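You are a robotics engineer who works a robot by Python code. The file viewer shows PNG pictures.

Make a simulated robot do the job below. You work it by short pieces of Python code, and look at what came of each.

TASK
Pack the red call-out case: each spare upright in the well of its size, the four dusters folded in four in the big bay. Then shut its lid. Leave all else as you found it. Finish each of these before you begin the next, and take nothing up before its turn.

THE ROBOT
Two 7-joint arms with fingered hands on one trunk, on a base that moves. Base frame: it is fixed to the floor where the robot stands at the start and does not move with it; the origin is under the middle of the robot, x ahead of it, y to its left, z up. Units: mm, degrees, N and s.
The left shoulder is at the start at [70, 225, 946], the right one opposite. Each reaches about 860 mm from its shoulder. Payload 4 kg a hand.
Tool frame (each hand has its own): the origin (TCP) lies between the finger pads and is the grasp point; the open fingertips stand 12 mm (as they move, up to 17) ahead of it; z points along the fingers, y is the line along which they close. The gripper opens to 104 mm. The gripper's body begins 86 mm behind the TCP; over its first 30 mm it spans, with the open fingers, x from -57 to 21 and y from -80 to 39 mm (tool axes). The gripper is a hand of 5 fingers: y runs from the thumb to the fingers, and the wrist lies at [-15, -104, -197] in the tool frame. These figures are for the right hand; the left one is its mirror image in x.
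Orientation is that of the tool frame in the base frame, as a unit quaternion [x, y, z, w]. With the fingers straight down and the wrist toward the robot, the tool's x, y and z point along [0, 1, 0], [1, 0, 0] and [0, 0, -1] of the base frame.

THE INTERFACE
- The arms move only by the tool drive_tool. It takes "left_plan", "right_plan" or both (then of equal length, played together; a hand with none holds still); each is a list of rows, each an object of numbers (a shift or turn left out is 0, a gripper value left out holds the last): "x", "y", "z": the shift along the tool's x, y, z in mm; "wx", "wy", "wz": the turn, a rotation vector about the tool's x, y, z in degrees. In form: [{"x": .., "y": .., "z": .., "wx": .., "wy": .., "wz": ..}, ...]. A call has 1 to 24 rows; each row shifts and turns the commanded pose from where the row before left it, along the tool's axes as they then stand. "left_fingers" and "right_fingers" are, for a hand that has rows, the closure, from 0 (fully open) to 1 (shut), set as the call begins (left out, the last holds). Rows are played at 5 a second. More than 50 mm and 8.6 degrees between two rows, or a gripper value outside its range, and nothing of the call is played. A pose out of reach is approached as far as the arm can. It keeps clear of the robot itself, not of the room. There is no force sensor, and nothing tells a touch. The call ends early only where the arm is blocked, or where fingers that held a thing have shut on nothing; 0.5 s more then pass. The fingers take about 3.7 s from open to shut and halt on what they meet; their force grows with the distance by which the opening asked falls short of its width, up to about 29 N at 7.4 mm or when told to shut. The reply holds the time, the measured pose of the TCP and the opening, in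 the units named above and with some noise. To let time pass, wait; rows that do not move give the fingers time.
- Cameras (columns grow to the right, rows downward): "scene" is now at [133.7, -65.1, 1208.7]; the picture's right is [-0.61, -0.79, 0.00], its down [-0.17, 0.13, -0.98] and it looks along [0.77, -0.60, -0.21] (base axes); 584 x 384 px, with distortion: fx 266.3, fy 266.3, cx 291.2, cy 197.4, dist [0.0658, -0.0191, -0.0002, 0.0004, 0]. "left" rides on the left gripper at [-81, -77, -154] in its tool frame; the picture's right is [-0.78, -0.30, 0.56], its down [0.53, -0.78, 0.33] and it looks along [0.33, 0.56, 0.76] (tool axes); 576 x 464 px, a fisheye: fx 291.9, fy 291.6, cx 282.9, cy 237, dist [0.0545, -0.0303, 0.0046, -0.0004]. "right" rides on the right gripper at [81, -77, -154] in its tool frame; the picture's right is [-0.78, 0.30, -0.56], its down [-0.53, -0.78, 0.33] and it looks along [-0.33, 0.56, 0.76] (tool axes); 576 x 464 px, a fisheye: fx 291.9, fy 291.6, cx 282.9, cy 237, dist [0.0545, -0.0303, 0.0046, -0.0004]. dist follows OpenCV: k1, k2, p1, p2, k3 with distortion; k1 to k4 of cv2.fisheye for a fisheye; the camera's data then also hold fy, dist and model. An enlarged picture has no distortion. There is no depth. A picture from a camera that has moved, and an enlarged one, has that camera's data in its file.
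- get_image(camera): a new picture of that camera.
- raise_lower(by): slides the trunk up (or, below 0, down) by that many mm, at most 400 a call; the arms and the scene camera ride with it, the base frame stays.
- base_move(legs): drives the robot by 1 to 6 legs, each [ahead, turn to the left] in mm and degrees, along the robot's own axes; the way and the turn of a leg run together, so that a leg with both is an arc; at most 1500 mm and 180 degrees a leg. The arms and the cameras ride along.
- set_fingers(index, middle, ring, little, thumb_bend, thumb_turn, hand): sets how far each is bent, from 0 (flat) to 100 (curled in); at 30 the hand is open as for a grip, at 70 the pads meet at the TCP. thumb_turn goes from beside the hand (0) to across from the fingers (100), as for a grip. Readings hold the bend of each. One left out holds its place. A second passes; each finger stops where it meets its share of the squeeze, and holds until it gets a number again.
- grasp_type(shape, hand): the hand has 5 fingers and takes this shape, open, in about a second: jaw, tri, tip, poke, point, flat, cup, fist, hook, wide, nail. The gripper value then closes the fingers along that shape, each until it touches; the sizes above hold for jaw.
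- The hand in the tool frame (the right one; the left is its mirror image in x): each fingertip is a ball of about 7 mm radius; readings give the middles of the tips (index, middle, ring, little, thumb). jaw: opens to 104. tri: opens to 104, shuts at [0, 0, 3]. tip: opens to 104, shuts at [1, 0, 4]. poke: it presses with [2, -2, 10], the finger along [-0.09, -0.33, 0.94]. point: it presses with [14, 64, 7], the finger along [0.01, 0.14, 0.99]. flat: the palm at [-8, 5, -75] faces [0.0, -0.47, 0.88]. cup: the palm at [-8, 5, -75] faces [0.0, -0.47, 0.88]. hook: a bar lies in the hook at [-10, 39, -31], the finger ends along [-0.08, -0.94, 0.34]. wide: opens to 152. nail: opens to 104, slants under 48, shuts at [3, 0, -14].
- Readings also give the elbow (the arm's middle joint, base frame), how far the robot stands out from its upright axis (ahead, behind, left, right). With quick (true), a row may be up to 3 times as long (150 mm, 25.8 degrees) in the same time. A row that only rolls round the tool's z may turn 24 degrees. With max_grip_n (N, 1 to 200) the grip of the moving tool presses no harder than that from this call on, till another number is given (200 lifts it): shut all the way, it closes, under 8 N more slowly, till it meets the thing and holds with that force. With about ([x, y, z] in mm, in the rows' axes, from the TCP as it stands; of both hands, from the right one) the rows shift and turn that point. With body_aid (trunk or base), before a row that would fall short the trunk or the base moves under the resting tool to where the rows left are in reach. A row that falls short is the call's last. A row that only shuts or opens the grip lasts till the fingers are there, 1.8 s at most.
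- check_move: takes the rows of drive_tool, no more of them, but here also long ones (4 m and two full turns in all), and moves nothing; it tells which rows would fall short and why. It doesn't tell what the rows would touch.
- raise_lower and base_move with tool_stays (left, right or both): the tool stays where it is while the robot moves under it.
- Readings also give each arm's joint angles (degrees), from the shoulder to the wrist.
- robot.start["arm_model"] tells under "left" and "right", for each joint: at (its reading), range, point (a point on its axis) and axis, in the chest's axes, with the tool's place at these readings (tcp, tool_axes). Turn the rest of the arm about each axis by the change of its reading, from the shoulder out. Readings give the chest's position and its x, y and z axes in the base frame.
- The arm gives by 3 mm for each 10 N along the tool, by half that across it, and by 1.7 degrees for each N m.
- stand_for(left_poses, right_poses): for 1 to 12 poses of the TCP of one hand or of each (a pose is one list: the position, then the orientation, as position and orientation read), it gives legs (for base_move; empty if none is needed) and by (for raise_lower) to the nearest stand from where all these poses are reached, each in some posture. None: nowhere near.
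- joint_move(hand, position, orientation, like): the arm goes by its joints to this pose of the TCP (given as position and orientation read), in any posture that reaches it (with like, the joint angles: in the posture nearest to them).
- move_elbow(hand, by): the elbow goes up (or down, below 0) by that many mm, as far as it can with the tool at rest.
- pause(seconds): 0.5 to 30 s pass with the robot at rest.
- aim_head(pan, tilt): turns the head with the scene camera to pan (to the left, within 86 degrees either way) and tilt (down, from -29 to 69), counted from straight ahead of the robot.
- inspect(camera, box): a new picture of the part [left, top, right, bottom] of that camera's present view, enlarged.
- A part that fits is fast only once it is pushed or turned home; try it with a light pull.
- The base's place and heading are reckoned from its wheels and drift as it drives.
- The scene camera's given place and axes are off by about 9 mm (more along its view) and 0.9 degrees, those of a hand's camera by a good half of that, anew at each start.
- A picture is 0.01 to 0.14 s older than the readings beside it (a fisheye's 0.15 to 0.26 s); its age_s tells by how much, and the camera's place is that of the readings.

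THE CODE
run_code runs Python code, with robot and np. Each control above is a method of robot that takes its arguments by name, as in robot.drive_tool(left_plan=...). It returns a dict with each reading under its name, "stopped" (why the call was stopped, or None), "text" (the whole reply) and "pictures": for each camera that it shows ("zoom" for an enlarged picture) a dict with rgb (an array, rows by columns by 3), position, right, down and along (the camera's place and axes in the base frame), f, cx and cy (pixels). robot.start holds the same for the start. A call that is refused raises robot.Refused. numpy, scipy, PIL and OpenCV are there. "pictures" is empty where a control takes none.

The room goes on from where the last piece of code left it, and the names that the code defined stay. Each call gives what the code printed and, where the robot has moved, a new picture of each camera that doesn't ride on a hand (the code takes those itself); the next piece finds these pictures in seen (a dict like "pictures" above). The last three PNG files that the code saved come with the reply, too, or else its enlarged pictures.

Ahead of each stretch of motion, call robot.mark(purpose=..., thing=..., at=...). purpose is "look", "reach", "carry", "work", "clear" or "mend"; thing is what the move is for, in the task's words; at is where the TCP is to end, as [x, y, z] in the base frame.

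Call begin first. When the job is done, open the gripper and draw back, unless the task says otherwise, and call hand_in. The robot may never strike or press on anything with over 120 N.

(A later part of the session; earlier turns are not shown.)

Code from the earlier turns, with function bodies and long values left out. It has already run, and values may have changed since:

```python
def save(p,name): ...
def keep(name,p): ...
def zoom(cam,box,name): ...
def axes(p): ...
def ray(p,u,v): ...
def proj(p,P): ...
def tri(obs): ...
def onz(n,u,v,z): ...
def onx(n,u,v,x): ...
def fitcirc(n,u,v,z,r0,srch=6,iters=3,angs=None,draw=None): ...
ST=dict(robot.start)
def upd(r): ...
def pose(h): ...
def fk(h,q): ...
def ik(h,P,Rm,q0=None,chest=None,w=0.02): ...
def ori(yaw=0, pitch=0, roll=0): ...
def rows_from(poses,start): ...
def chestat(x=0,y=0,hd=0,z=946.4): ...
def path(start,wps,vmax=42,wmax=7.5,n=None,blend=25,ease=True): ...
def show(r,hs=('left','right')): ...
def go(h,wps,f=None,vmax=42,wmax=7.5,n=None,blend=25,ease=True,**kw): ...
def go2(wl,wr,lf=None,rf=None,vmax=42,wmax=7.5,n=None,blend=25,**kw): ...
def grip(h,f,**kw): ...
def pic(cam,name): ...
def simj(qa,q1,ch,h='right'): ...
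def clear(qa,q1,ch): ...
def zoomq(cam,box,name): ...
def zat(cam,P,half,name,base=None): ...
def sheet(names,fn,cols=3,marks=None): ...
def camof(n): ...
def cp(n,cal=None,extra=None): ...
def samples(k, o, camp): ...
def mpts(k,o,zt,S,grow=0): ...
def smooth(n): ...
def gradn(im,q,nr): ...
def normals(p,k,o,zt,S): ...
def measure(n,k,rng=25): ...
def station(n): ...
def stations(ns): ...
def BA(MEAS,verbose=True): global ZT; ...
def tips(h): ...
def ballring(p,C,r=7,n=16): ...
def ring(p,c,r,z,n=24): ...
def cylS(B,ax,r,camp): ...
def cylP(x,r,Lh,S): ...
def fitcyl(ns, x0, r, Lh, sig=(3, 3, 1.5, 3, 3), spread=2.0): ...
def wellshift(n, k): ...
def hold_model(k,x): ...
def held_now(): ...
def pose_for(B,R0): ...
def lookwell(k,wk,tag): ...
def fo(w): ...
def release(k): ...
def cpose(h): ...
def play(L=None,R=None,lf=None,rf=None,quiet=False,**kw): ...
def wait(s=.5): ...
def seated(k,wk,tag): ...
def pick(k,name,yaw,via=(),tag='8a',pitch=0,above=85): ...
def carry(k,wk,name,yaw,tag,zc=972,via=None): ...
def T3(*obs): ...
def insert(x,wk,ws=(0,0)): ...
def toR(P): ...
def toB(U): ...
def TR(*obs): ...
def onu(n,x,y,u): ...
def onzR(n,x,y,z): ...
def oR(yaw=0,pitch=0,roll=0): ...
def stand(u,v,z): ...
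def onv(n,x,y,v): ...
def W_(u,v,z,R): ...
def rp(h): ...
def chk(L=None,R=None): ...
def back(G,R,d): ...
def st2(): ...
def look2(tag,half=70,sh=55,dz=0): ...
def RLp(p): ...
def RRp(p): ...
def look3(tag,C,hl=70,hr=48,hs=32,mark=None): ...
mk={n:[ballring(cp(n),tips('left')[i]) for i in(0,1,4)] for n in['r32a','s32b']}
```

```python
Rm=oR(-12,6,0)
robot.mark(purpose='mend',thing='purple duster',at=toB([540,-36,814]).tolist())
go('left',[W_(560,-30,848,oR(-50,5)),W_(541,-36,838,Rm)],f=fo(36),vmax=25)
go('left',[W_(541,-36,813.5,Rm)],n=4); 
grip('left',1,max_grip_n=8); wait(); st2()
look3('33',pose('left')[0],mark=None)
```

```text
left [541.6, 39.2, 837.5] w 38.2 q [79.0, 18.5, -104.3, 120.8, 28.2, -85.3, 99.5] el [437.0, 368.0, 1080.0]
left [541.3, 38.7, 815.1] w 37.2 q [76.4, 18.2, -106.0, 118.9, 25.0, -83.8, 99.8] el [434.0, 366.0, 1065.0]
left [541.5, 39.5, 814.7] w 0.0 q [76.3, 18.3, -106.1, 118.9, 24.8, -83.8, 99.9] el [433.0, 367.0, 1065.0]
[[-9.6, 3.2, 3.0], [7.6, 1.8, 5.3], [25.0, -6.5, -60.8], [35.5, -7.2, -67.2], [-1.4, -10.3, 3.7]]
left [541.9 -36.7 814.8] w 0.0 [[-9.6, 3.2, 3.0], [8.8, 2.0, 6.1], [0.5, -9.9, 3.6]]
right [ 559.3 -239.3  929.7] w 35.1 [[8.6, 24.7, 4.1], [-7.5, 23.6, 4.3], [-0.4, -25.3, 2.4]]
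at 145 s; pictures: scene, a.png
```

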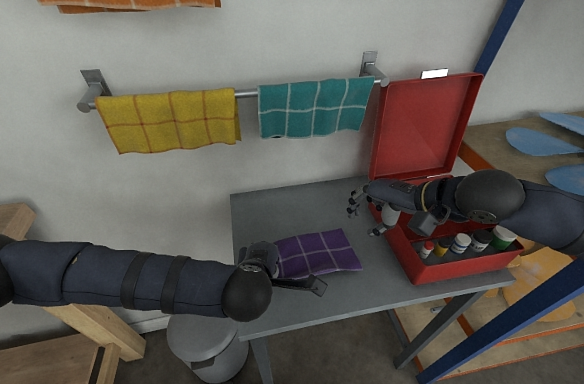

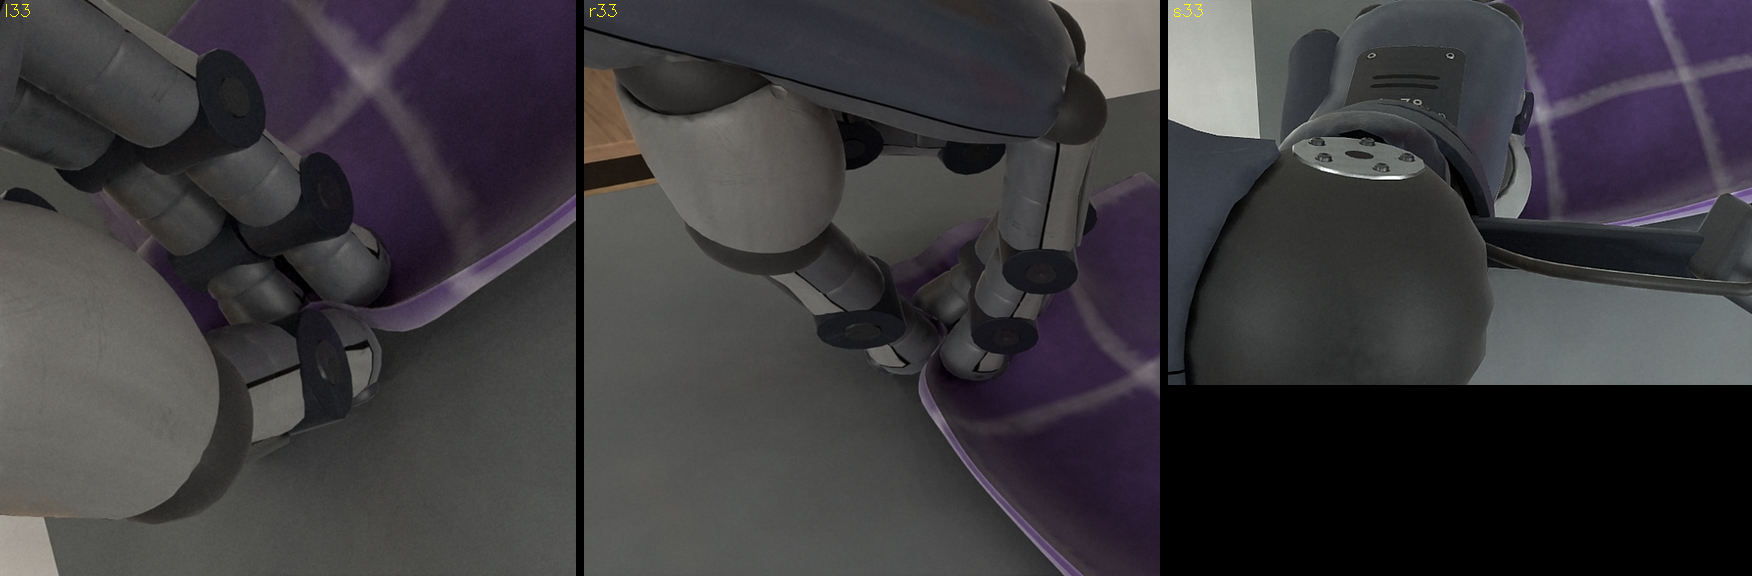

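```python
robot.mark(purpose='mend',thing='purple duster',at=toB([505,46,819]).tolist())
go('left',[W_(536,-28,820,Rm),W_(505,46,819,Rm)],vmax=14); wait(); st2()
look3('34',toB([560,0,800]),hl=150,hr=110,hs=55)
```

```text
left [493.0, 116.0, 817.9] w 0.0 q [77.5, 33.0, -111.1, 133.6, 19.4, -83.6, 100.6] el [392.0, 440.0, 1077.0]
left [504.6  46.  818. ] w 0.0 [[-9.6, 3.2, 3.0], [8.8, 2.0, 6.1], [0.1, -9.1, 3.7]]
right [ 559.6 -239.   929.6] w 35.1 [[8.6, 24.7, 4.1], [-7.5, 23.6, 4.3], [-0.4, -25.3, 2.4]]
at 148 s; pictures: scene, a.png
```

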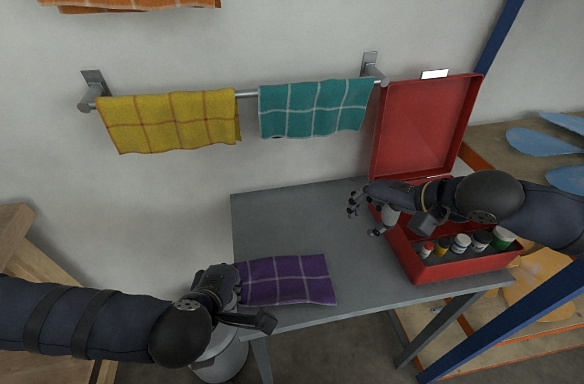

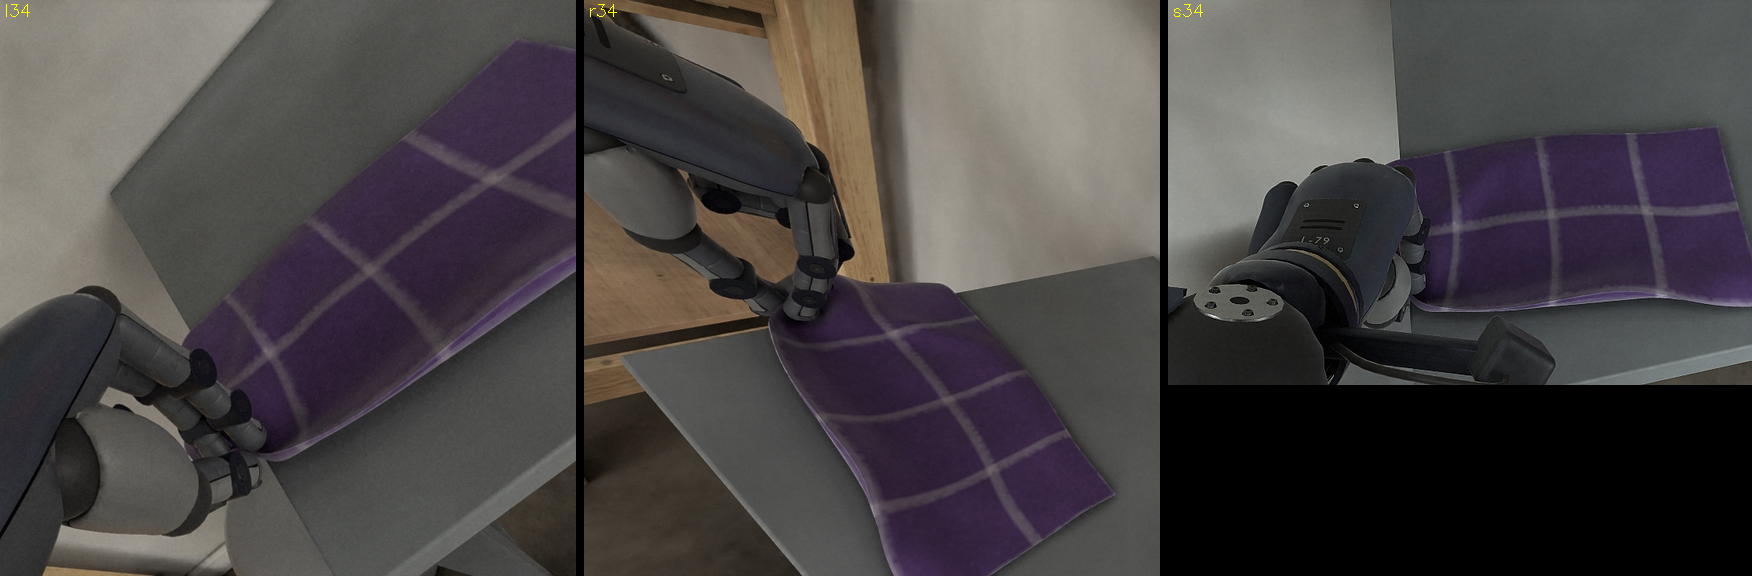

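```python
for nm,a,b in [('c1',(270,352),(896-584,335)),('c2',(372,270),(948-584,400)),('c3',(492,180),(992-584,469)),('h1',(228,297),(962-584,294)),('FR',(517,41),(1114-584,494))]:
    print(nm,TR(('l34',*a),('r34',*b)))
print(onzR('s34',1456-1168,223,803),onzR('s34',1647-1168,212,803),onzR('s34',1717-1168,127,801),onzR('s34',1403-1168,160,798),onzR('r34',945-584,284,800))
```

```text
c1 (array([541.8,  10.1, 802. ]), [0.3, 0.3])
c2 (array([538.6, -50.6, 799. ]), [0.7, 0.7])
c3 (array([ 529.9, -109.7,  798.4]), [0.4, 0.4])
h1 (array([584.3,  11.2, 818.6]), [7.3, 7.3])
FR (array([ 579.6, -172.4,  799.8]), [0.4, 0.4])
[543.1   9.7 803. ] [ 526.  -109.7  803. ] [ 578.6 -171.7  801. ] [598.4  40.3 798. ] [598.1  50.  800. ]
at 148 s; pictures: none, as the robot has not moved
```

```python
go('left',[W_(498,56,816,Rm)],n=2)
robot.mark(purpose='reach',thing='purple duster',at=toB([545,62,800]).tolist())
RS=oR(-93,42,0)
wl=[W_(500,125,838,oR(-40,20)),W_(540,135,830,RS)]
chk(wl+[W_(545,62,800,RS)])
upd(robot.drive_tool(left_plan=[{'x':0}],left_fingers=fo(36)))
go('left',[W_(496,75,836,Rm)]+wl,f=fo(50),vmax=25); wait(); st2()
look3('35',toB([545,60,800]),hl=90,hr=60,hs=32)
```

```text
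left [485.7, 125.3, 815.9] w 0.0 q [76.9, 34.8, -111.8, 135.2, 18.0, -84.0, 100.9] el [385.0, 449.0, 1075.0]
every row is in reach
left [515.6, 209.4, 829.9] w 49.1 q [53.7, 58.9, -83.1, 90.8, -17.5, 56.2, 68.6] el [252.0, 530.0, 1038.0]
left [540.  135.5 829.7] w 49.1 [[-7.9, 32.4, 4.1], [9.3, 32.9, 3.7], [-0.2, -33.7, 3.0]]
right [ 559.6 -239.   929.7] w 35.1 [[8.6, 24.7, 4.1], [-7.5, 23.6, 4.3], [-0.4, -25.3, 2.4]]
at 155 s; pictures: scene, a.png
```

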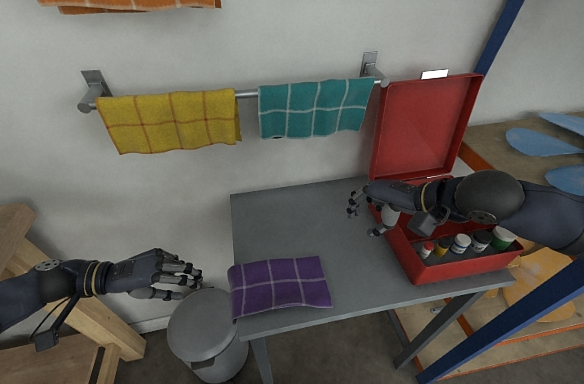

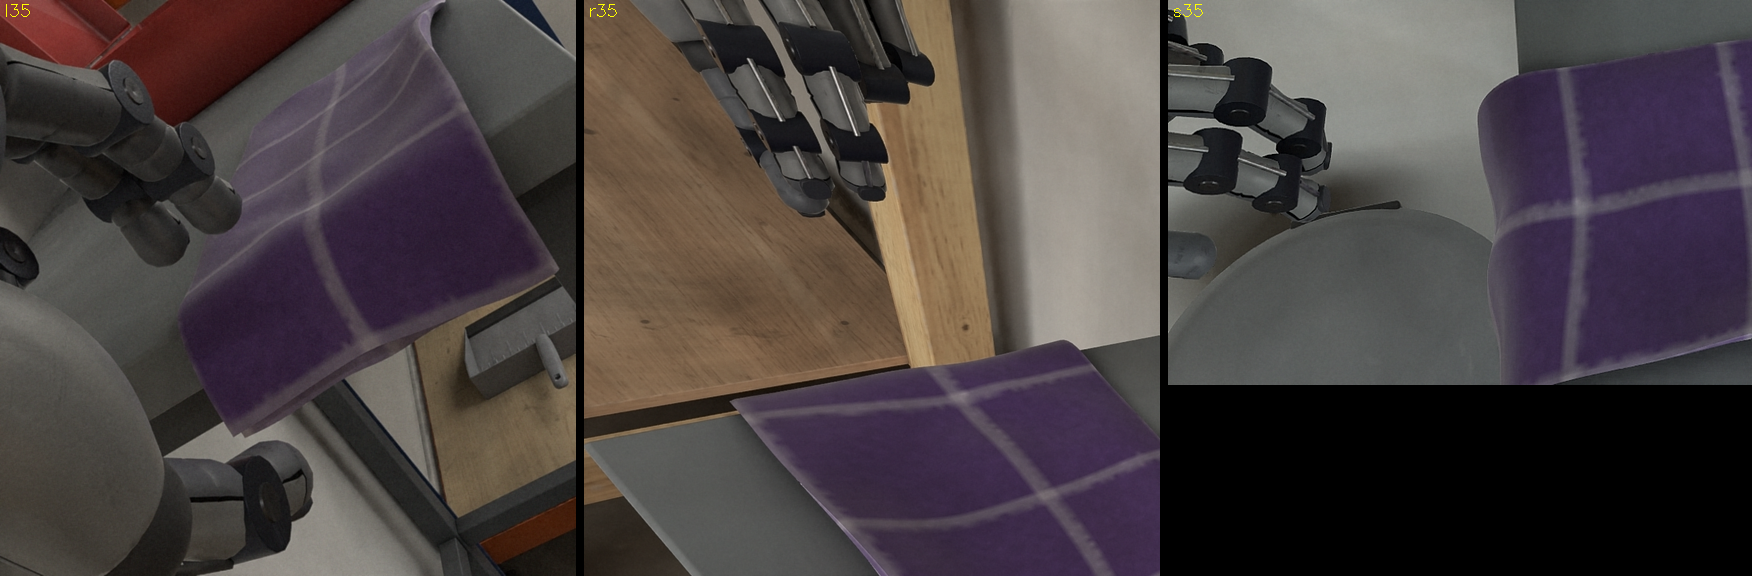

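```python
print('c1',TR(('l35',313,200),('r35',960-584,397),('s35',1582-1168,203)))
zat('left',toB([545,55,785]),55,'l35a');zat('scene',toB([535,55,790]),32,'s35a');pic('left','l35f')
for u in [535,540,545]: print('edge mid',onu('l35',368,345,u), 'bottom layer',onu('l35',385,352,u))
print('near corner',onu('l35',556,268,480),'far corner',onu('l35',232,432,600))
print('table side',[onv('l35',x,y,41) for x,y in [(500,138),(512,200),(575,90),(575,170),(150,385),(165,447)]])
sheet(['l35a','s35a'],'a.png')
```

```text
c1 (array([531.2,  21.3, 805.1]), [1.3, 0.7, 1.1])
edge mid [535.  62. 768.] bottom layer [535.   51.9 757.3]
edge mid [540.   45.6 759.2] bottom layer [540.   34.8 747.8]
edge mid [545.   29.2 750.4] bottom layer [545.   17.7 738.2]
near corner [480.  -52.4 693. ] far corner [600.   46.6 757.1]
table side [array([466. ,  41. , 794.8]), array([474.,  41., 775.]), array([440.3,  41. , 794.9]), array([453.3,  41. , 772.7]), array([615.7,  41. , 786.7]), array([628.3,  41. , 762.5])]
at 155 s; pictures: l35f.png, a.png
```

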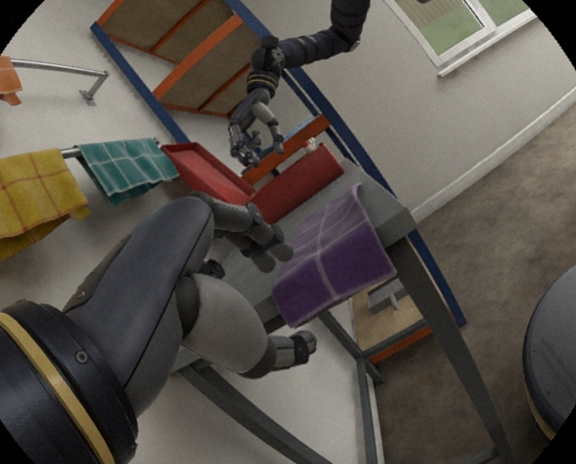

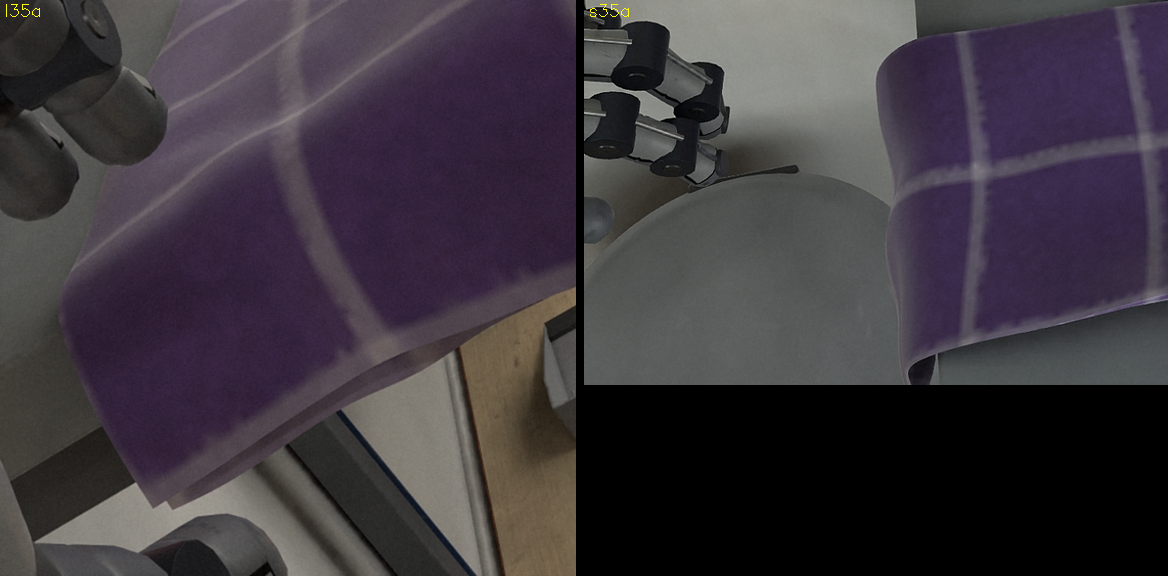

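```python
RH=oR(-92,76,0)
def thumb_at(u,v,z,R,h='left'):
    t=np.array(ST[h+'_fingertips'][4]); return (toB([u,v,z])-R.apply(t),R)
wl=[thumb_at(540,88,750,RH)]
full=wl+[thumb_at(540,38,750,RH),thumb_at(540,66,792,RH),W_(538,50,870,oR(-93,50)),W_(530,-40,915,oR(-94,20)),W_(522,-110,885,oR(-95,0)),W_(518,-145,830,oR(-95,-12))]
chk(full)
go('left',wl,vmax=25); wait(); st2(); print(toR(tips('left')))
look3('36',toB([545,55,770]),hl=70,hr=60,hs=32)
```

```text
every row is in reach
left [522.6, 157.4, 783.5] w 49.1 q [35.3, 35.7, -73.6, 58.9, 2.0, 85.4, 46.8] el [279.0, 437.0, 922.0]
left [539.5  82.8 783.3] w 49.1 [[-7.9, 32.4, 4.1], [9.3, 32.9, 3.7], [-0.2, -33.7, 3.0]]
right [ 559.6 -239.   929.6] w 35.1 [[8.6, 24.7, 4.1], [-7.5, 23.6, 4.3], [-0.4, -25.3, 2.4]]
[[531.16  71.3  813.75]
 [548.36  70.96 814.33]
 [566.72 136.98 790.12]
 [577.38 144.12 790.13]
 [539.46  88.06 749.87]]
at 157 s; pictures: scene, a.png
```

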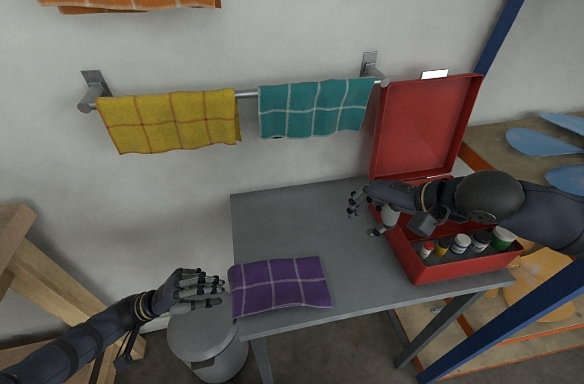

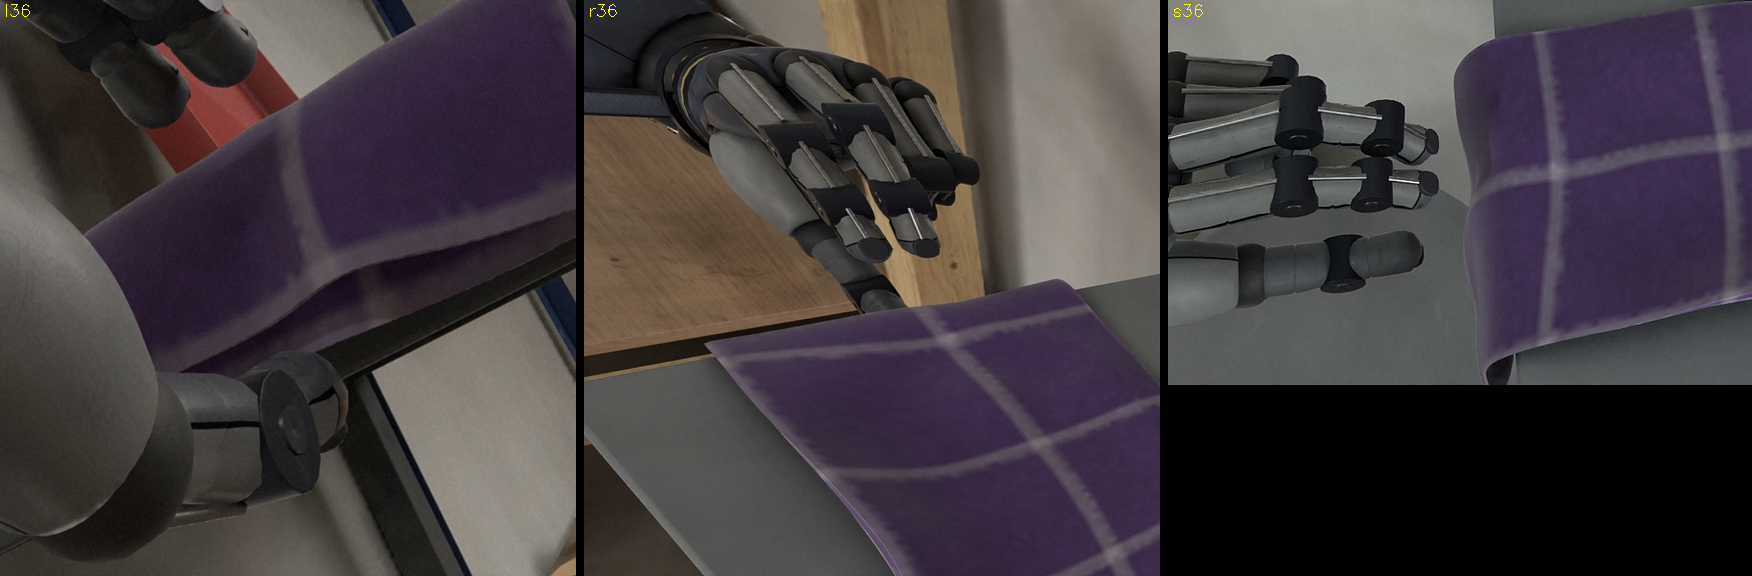

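```python
print('top',TR(('l35a',388,356),('l36',323,279)),'bottom',TR(('l35a',421,367),('l36',375,321)))
pic('left','l36f')
mk={n:[proj(cp(n),[toB([u,v,z]) for u in range(440,840,20)]) for v,z in[(41,797),(41,772)]] for n in['l35f','l36f']}
sheet(['l35f','l36f'],'a.png',2,mk)
zat('left',toB([470,35,760]),70,'l36a');sheet(['l36a'],'b.png')
```

```text
top (array([534.5,  62. , 766.5]), [0.3, 0.3]) bottom (array([533. ,  52.6, 756. ]), [0.3, 0.3])
at 157 s; pictures: l36f.png, a.png, b.png
```

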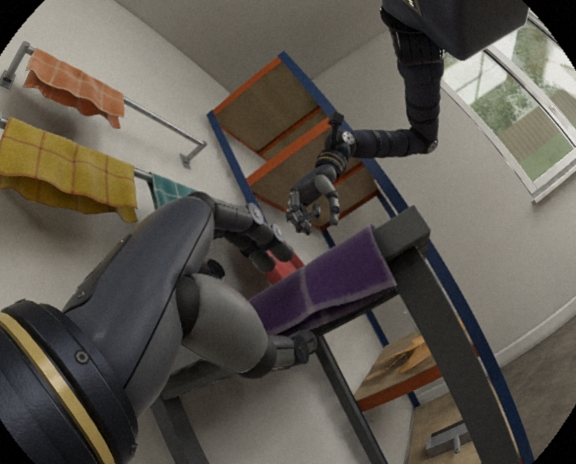

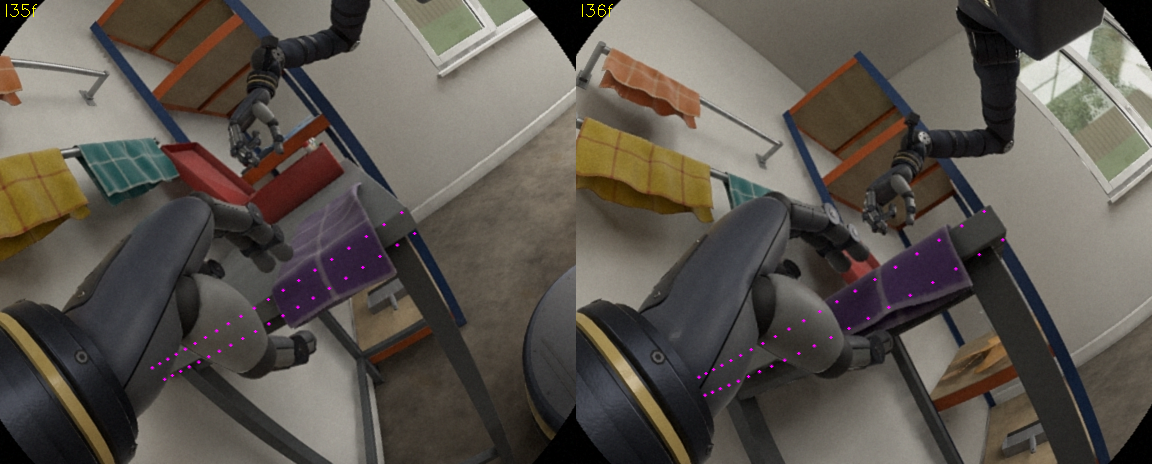

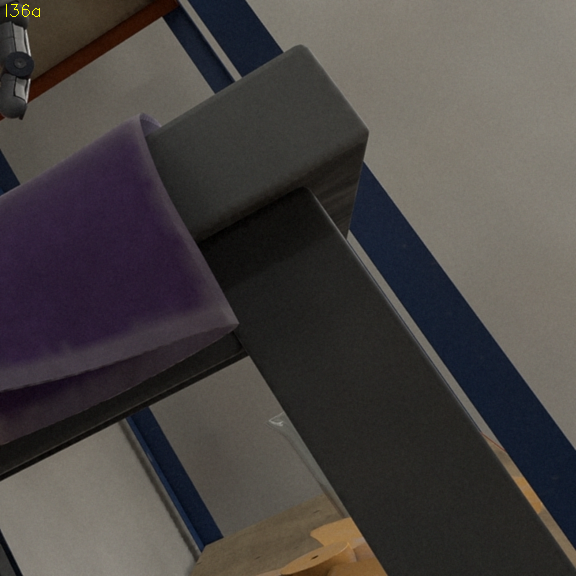

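```python
tt=np.array([0,-40.5,3.])
def th(u,v,z,R=None): R=R or RH; return (toB([u,v,z])-R.apply(tt),R)
U=542
X=[th(U,86,746),th(U,78,744),th(U,66,743),th(U,54,743),th(U,44,743.5),th(U,39,745),th(U,40,750),th(U,45,754),th(U,51,758.5),th(U,57,764),th(U,62,771),th(U,64,777)]
play(L=X,lf=fo(66)); wait(); st2(); print(toR(tips('left')))
look3('37',toB([545,60,785]),hl=70,hr=60,hs=32)
```

```text
left [528.8, 131.8, 816.9] w 65.0 q [37.0, 38.0, -74.0, 68.6, 3.4, 77.3, 48.0] el [280.0, 449.0, 933.0]
left [542.1  56.9 816.9] w 65.0 [[-7.9, 39.3, 4.2], [8.1, 39.9, 4.5], [0.1, -40.9, 3.3]]
right [ 559.6 -239.1  929.6] w 35.1 [[8.6, 24.7, 4.1], [-7.5, 23.6, 4.3], [-0.4, -25.3, 2.4]]
[[533.68  43.62 854.01]
 [549.65  42.63 854.54]
 [569.26 111.09 823.75]
 [579.91 118.25 823.78]
 [542.49  63.58 776.41]]
at 160 s; pictures: scene, a.png
```

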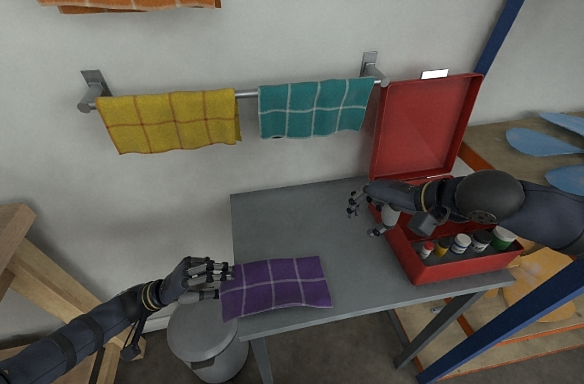

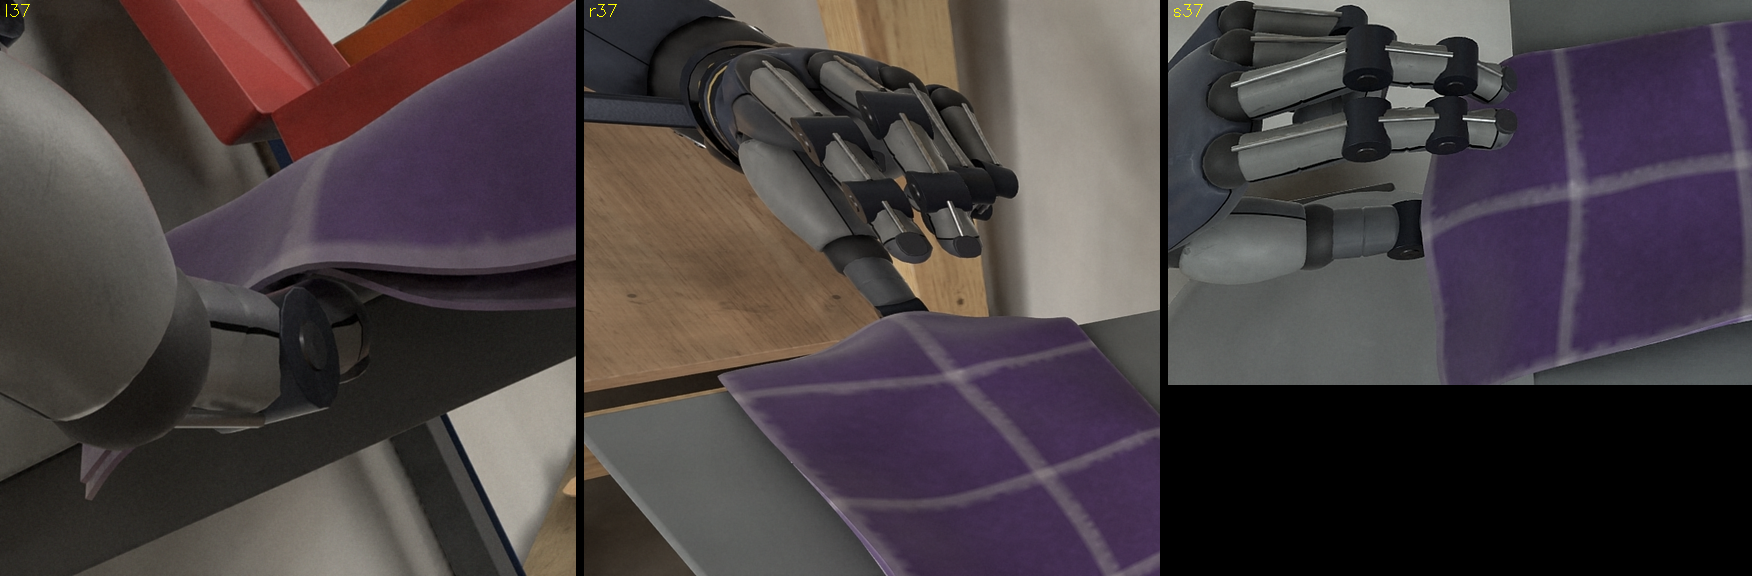

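```python
X=[W_(542,57+1*min(i/6,1),817-13*min(max(i-1,0)/8,1),RH) for i in range(1,14)]
play(L=X,lf=1,max_grip_n=9); wait(); st2()
look3('38',toB([545,60,800]),hl=70,hr=60,hs=32)
```

```text
left [529.2, 133.3, 804.2] w 0.0 q [36.6, 36.3, -74.2, 65.0, 3.0, 79.5, 47.4] el [282.0, 441.0, 927.0]
left [542.7  58.4 804.1] w 0.0 [[-9.1, 2.2, 4.0], [7.5, 4.1, 6.1], [-0.4, -11.2, 3.5]]
right [ 559.6 -239.   929.6] w 35.1 [[8.6, 24.7, 4.1], [-7.5, 23.6, 4.3], [-0.4, -25.3, 2.4]]
at 164 s; pictures: scene, a.png
```

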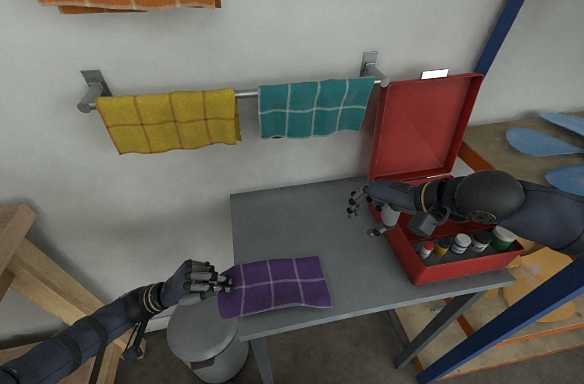

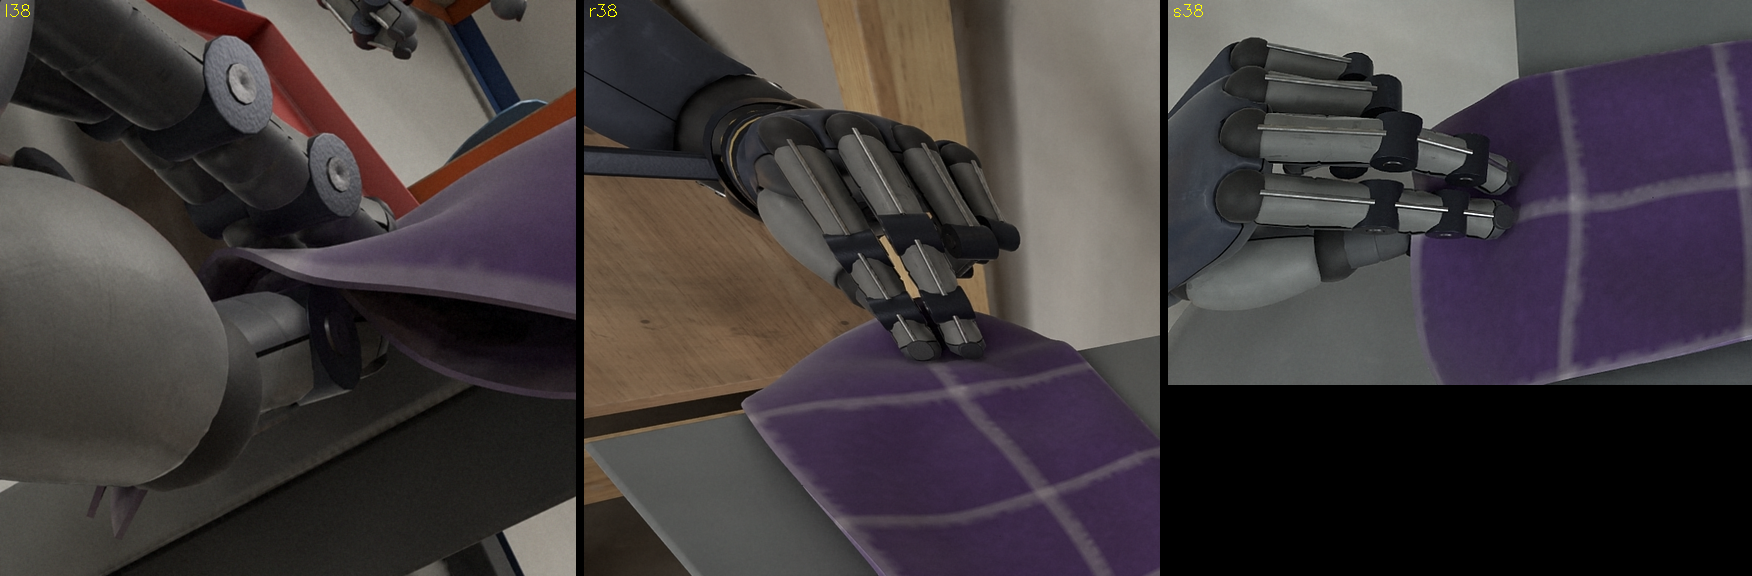

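```python
zat('right',toB([520,-160,800]),110,'r38a');zat('scene',toB([520,-60,800]),50,'s38a')
robot.mark(purpose='work',thing='purple duster',at=toB([518,-132,825]).tolist())
wl=[W_(541,50,835,oR(-93,62)),W_(538,22,868,oR(-94,36)),W_(533,-20,886,oR(-95,8)),W_(529,-52,884,oR(-95,-8))]
wr=[W_(540,-320,975,oR(45,12,5))]
if chk(wl,wr):
    go2(wl,wr,vmax=20,wmax=6); wait(); st2()
    look3('39',toB([530,-70,840]),hl=130,hr=90,hs=45)
    sheet(['r38a','s38a'],'b.png')
```

```text
Traceback (most recent call last):
  File "code67", line 6, in <module>
    if chk(wl,wr):
       ~~~^^^^^^^
  File "code43", line 9, in chk
    t=robot.check_move(**a)['text']; print('\n'.join(l for l in t.split('\n') if 'fingertips' not in l)); return 'every row is in reach' in t
      ~~~~~~~~~~~~~~~~^^^^^
Refused: give rows for one hand, or as many for the one as for the other
at 164 s; pictures: 498_zoom.png, 500_zoom.png
```

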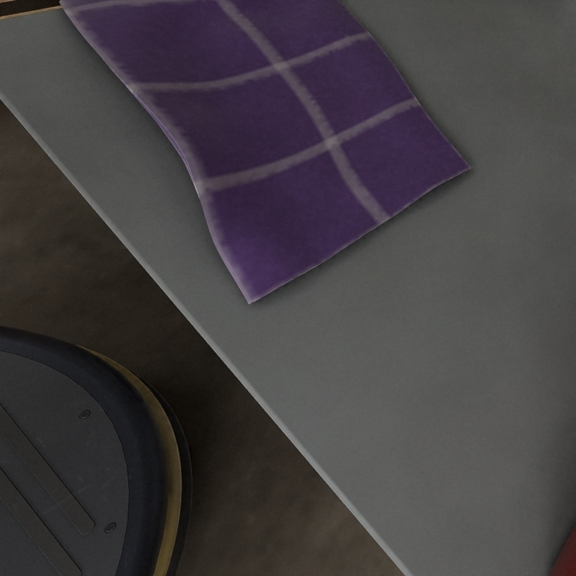

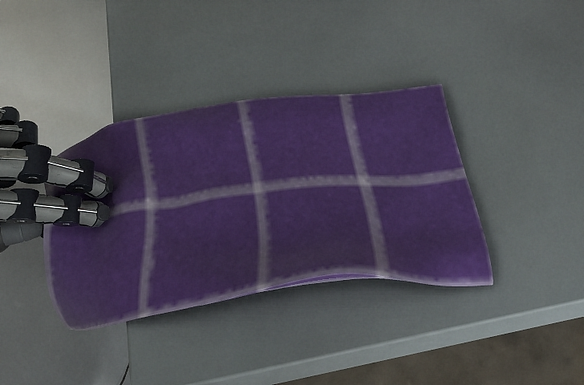

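```python
def chk(L=None,R=None):
    a={};n=max(len(L or []),len(R or []))
    if L:a['left_plan']=rows_from(list(L)+[L[-1]]*(n-len(L)),pose('left'))
    if R:a['right_plan']=rows_from(list(R)+[R[-1]]*(n-len(R)),pose('right'))
    t=robot.check_move(**a)['text']; print('\n'.join(l for l in t.split('\n') if 'fingertips' not in l)); return 'every row is in reach' in t
print('FR',TR(('r38a',471,168),('s38a',442,84)),'NR',TR(('r38a',250,304),('s38a',493,285)),'mid',TR(('r38a',387,220),('s38a',466,174)),'c2',TR(('r38a',283,66),('s38a',256,187)))
if chk(wl+[W_(522,-100,860,oR(-95,-18)),W_(518,-132,825,oR(-95,-22))],wr):
    go2(wl,wr,vmax=20,wmax=6); wait(); st2()
    look3('39',toB([530,-70,840]),hl=130,hr=90,hs=45)
```

```text
FR (array([ 577. , -158.3,  800.7]), [0.2, 0.2]) NR (array([ 452.4, -151.3,  798.4]), [0.3, 0.3]) mid (array([ 517.7, -155.5,  799.3]), [1.1, 1.1]) c2 (array([534.2, -35.7, 797.8]), [0.2, 0.2])
every row is in reach
left [530.7, 21.8, 883.9] w 0.0 q [117.3, 8.8, -132.5, 103.1, -42.2, 24.8, 140.9] el [429.0, 316.0, 1285.0]
right [579.7, -242.1, 974.9] w 35.1 q [33.1, 95.0, -36.2, 119.5, 118.2, -41.8, -28.8] el [252.0, -533.0, 1170.0]
left [528.6 -52.1 883.9] w 0.0 [[-9.1, 2.2, 4.0], [7.5, 4.1, 6.1], [-0.3, -10.4, 4.1]]
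right [ 540.2 -320.1  975. ] w 35.1 [[8.6, 24.7, 4.1], [-7.5, 23.6, 4.3], [-0.4, -25.3, 2.4]]
at 168 s; pictures: scene, a.png
```

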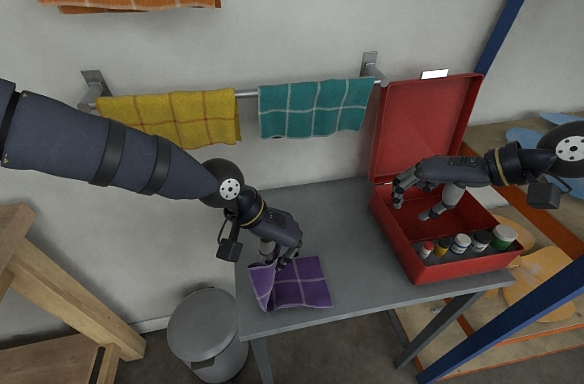

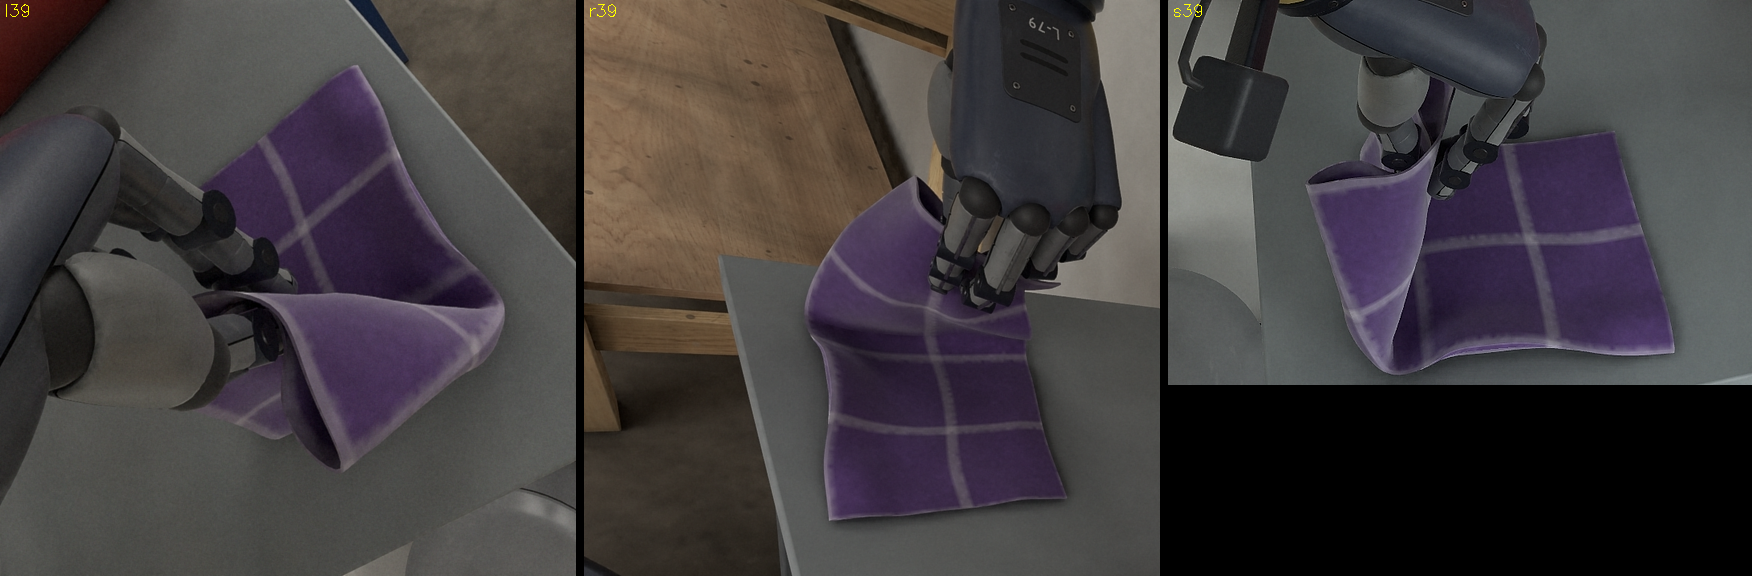

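```python
go('left',[W_(523,-100,866,oR(-95,-18)),W_(519,-128,832,oR(-95,-22))],vmax=14,wmax=4); wait(); st2()
look3('40',toB([520,-100,820]),hl=130,hr=70,hs=40)
```

```text
left [531.8, -55.1, 832.4] w 0.0 q [110.3, -12.3, -130.4, 85.9, -53.1, 35.9, 159.7] el [452.0, 197.0, 1244.0]
left [ 518.9 -128.4  832.6] w 0.0 [[-9.1, 2.2, 4.0], [7.5, 4.1, 6.1], [-0.3, -10.4, 4.1]]
right [ 540.3 -320.2  975. ] w 35.1 [[8.6, 24.7, 4.1], [-7.5, 23.6, 4.3], [-0.4, -25.3, 2.4]]
at 171 s; pictures: scene, a.png
```

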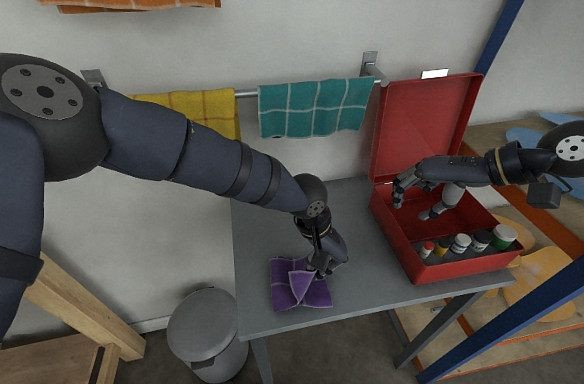

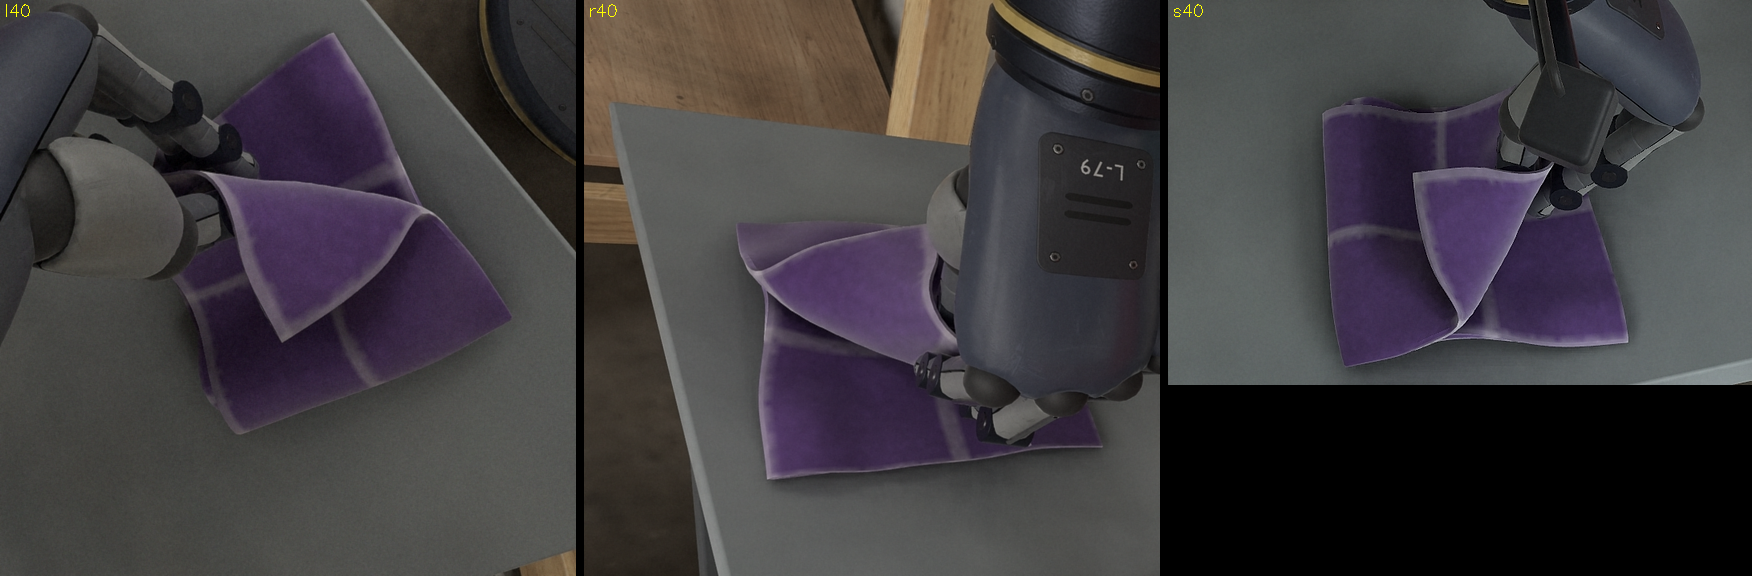

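```python
print('fold near',TR(('l40',511,318),('s40',1345-1168,366)),'fold far',TR(('l40',236,434),('s40',1324-1168,112)))
print('NR',TR(('l40',333,33),('s40',1628-1168,343),('r40',769-584,479)))
print('ear tip',TR(('l40',283,342),('s40',1413-1168,172)),'ear root',TR(('l40',425,210),('s40',1460-1168,322),('r40',760-584,272)))
print('flap line far',TR(('l40',190,297),('s40',1442-1168,150))[0], onzR('s40',1441-1168,115,812),onzR('s40',1490-1168,330,803))
print(toR(tips('left')))
zat('scene',toB([560,-140,820]),24,'s40a');zat('right',toB([560,-140,820]),48,'r40a');sheet(['s40a','r40a'],'a.png')
```

```text
fold near (array([464. , -33. , 806.7]), [0.2, 0.2]) fold far (array([582.1, -42.1, 813.9]), [0.0, 0.0])
NR (array([ 452.5, -153.3,  798.8]), [0.7, 0.3, 0.8])
ear tip (array([519. , -73.4, 854.6]), [0.7, 0.7]) ear root (array([462.6, -81.3, 829.6]), [1.2, 0.5, 0.8])
flap line far [550.1 -95.  828. ] [570.3 -96.7 812. ] [468.2 -96.3 803. ]
[[ 509.76 -128.13  828.09]
 [ 526.21 -130.55  825.4 ]
 [ 541.53 -151.15  895.23]
 [ 554.85 -151.58  899.58]
 [ 519.55 -117.2   832.65]]
at 171 s; pictures: a.png
```

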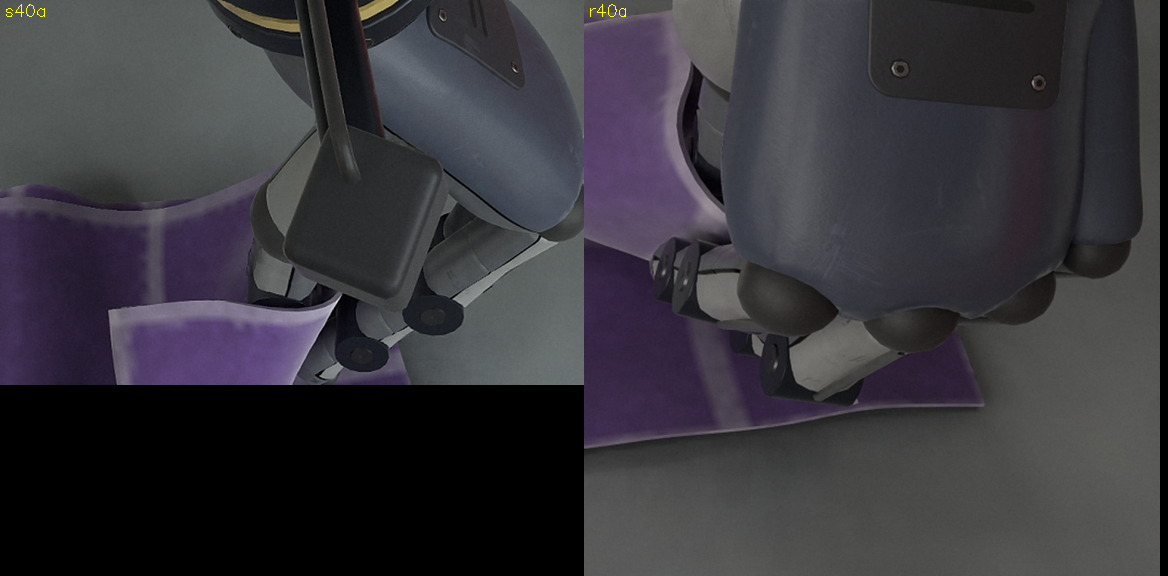

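```python
X=[W_(519,-130,830,oR(-95,-22)),W_(518,-133,828,oR(-95,-20)),W_(517,-136,827,oR(-94,-18)),W_(515,-138,826,oR(-93,-16)),W_(511,-141,826,oR(-92,-14)),W_(505,-146,826,oR(-90,-12)),
   W_(497,-153,826,oR(-88,-10)),W_(488,-161,826,oR(-86,-8)),W_(479,-170,826,oR(-84,-8)),W_(470,-179,827,oR(-82,-8)),W_(463,-186,830,oR(-80,-8))]
if chk(X):
    play(L=X,lf=fo(32)); wait(1); st2()
    look3('41',toB([520,-100,810]),hl=130,hr=70,hs=40)
```

```text
every row is in reach
left [484.5, -119.5, 829.5] w 33.3 q [35.2, -9.6, -57.4, 97.9, -146.4, 93.3, 172.2] el [342.0, 195.0, 889.0]
left [ 463.2 -185.8  829.5] w 33.3 [[-9.3, 23.7, 4.3], [8.2, 22.9, 4.0], [0.2, -24.8, 3.3]]
right [ 540.2 -320.2  974.9] w 35.1 [[8.6, 24.7, 4.1], [-7.5, 23.6, 4.3], [-0.4, -25.3, 2.4]]
at 176 s; pictures: scene, a.png
```

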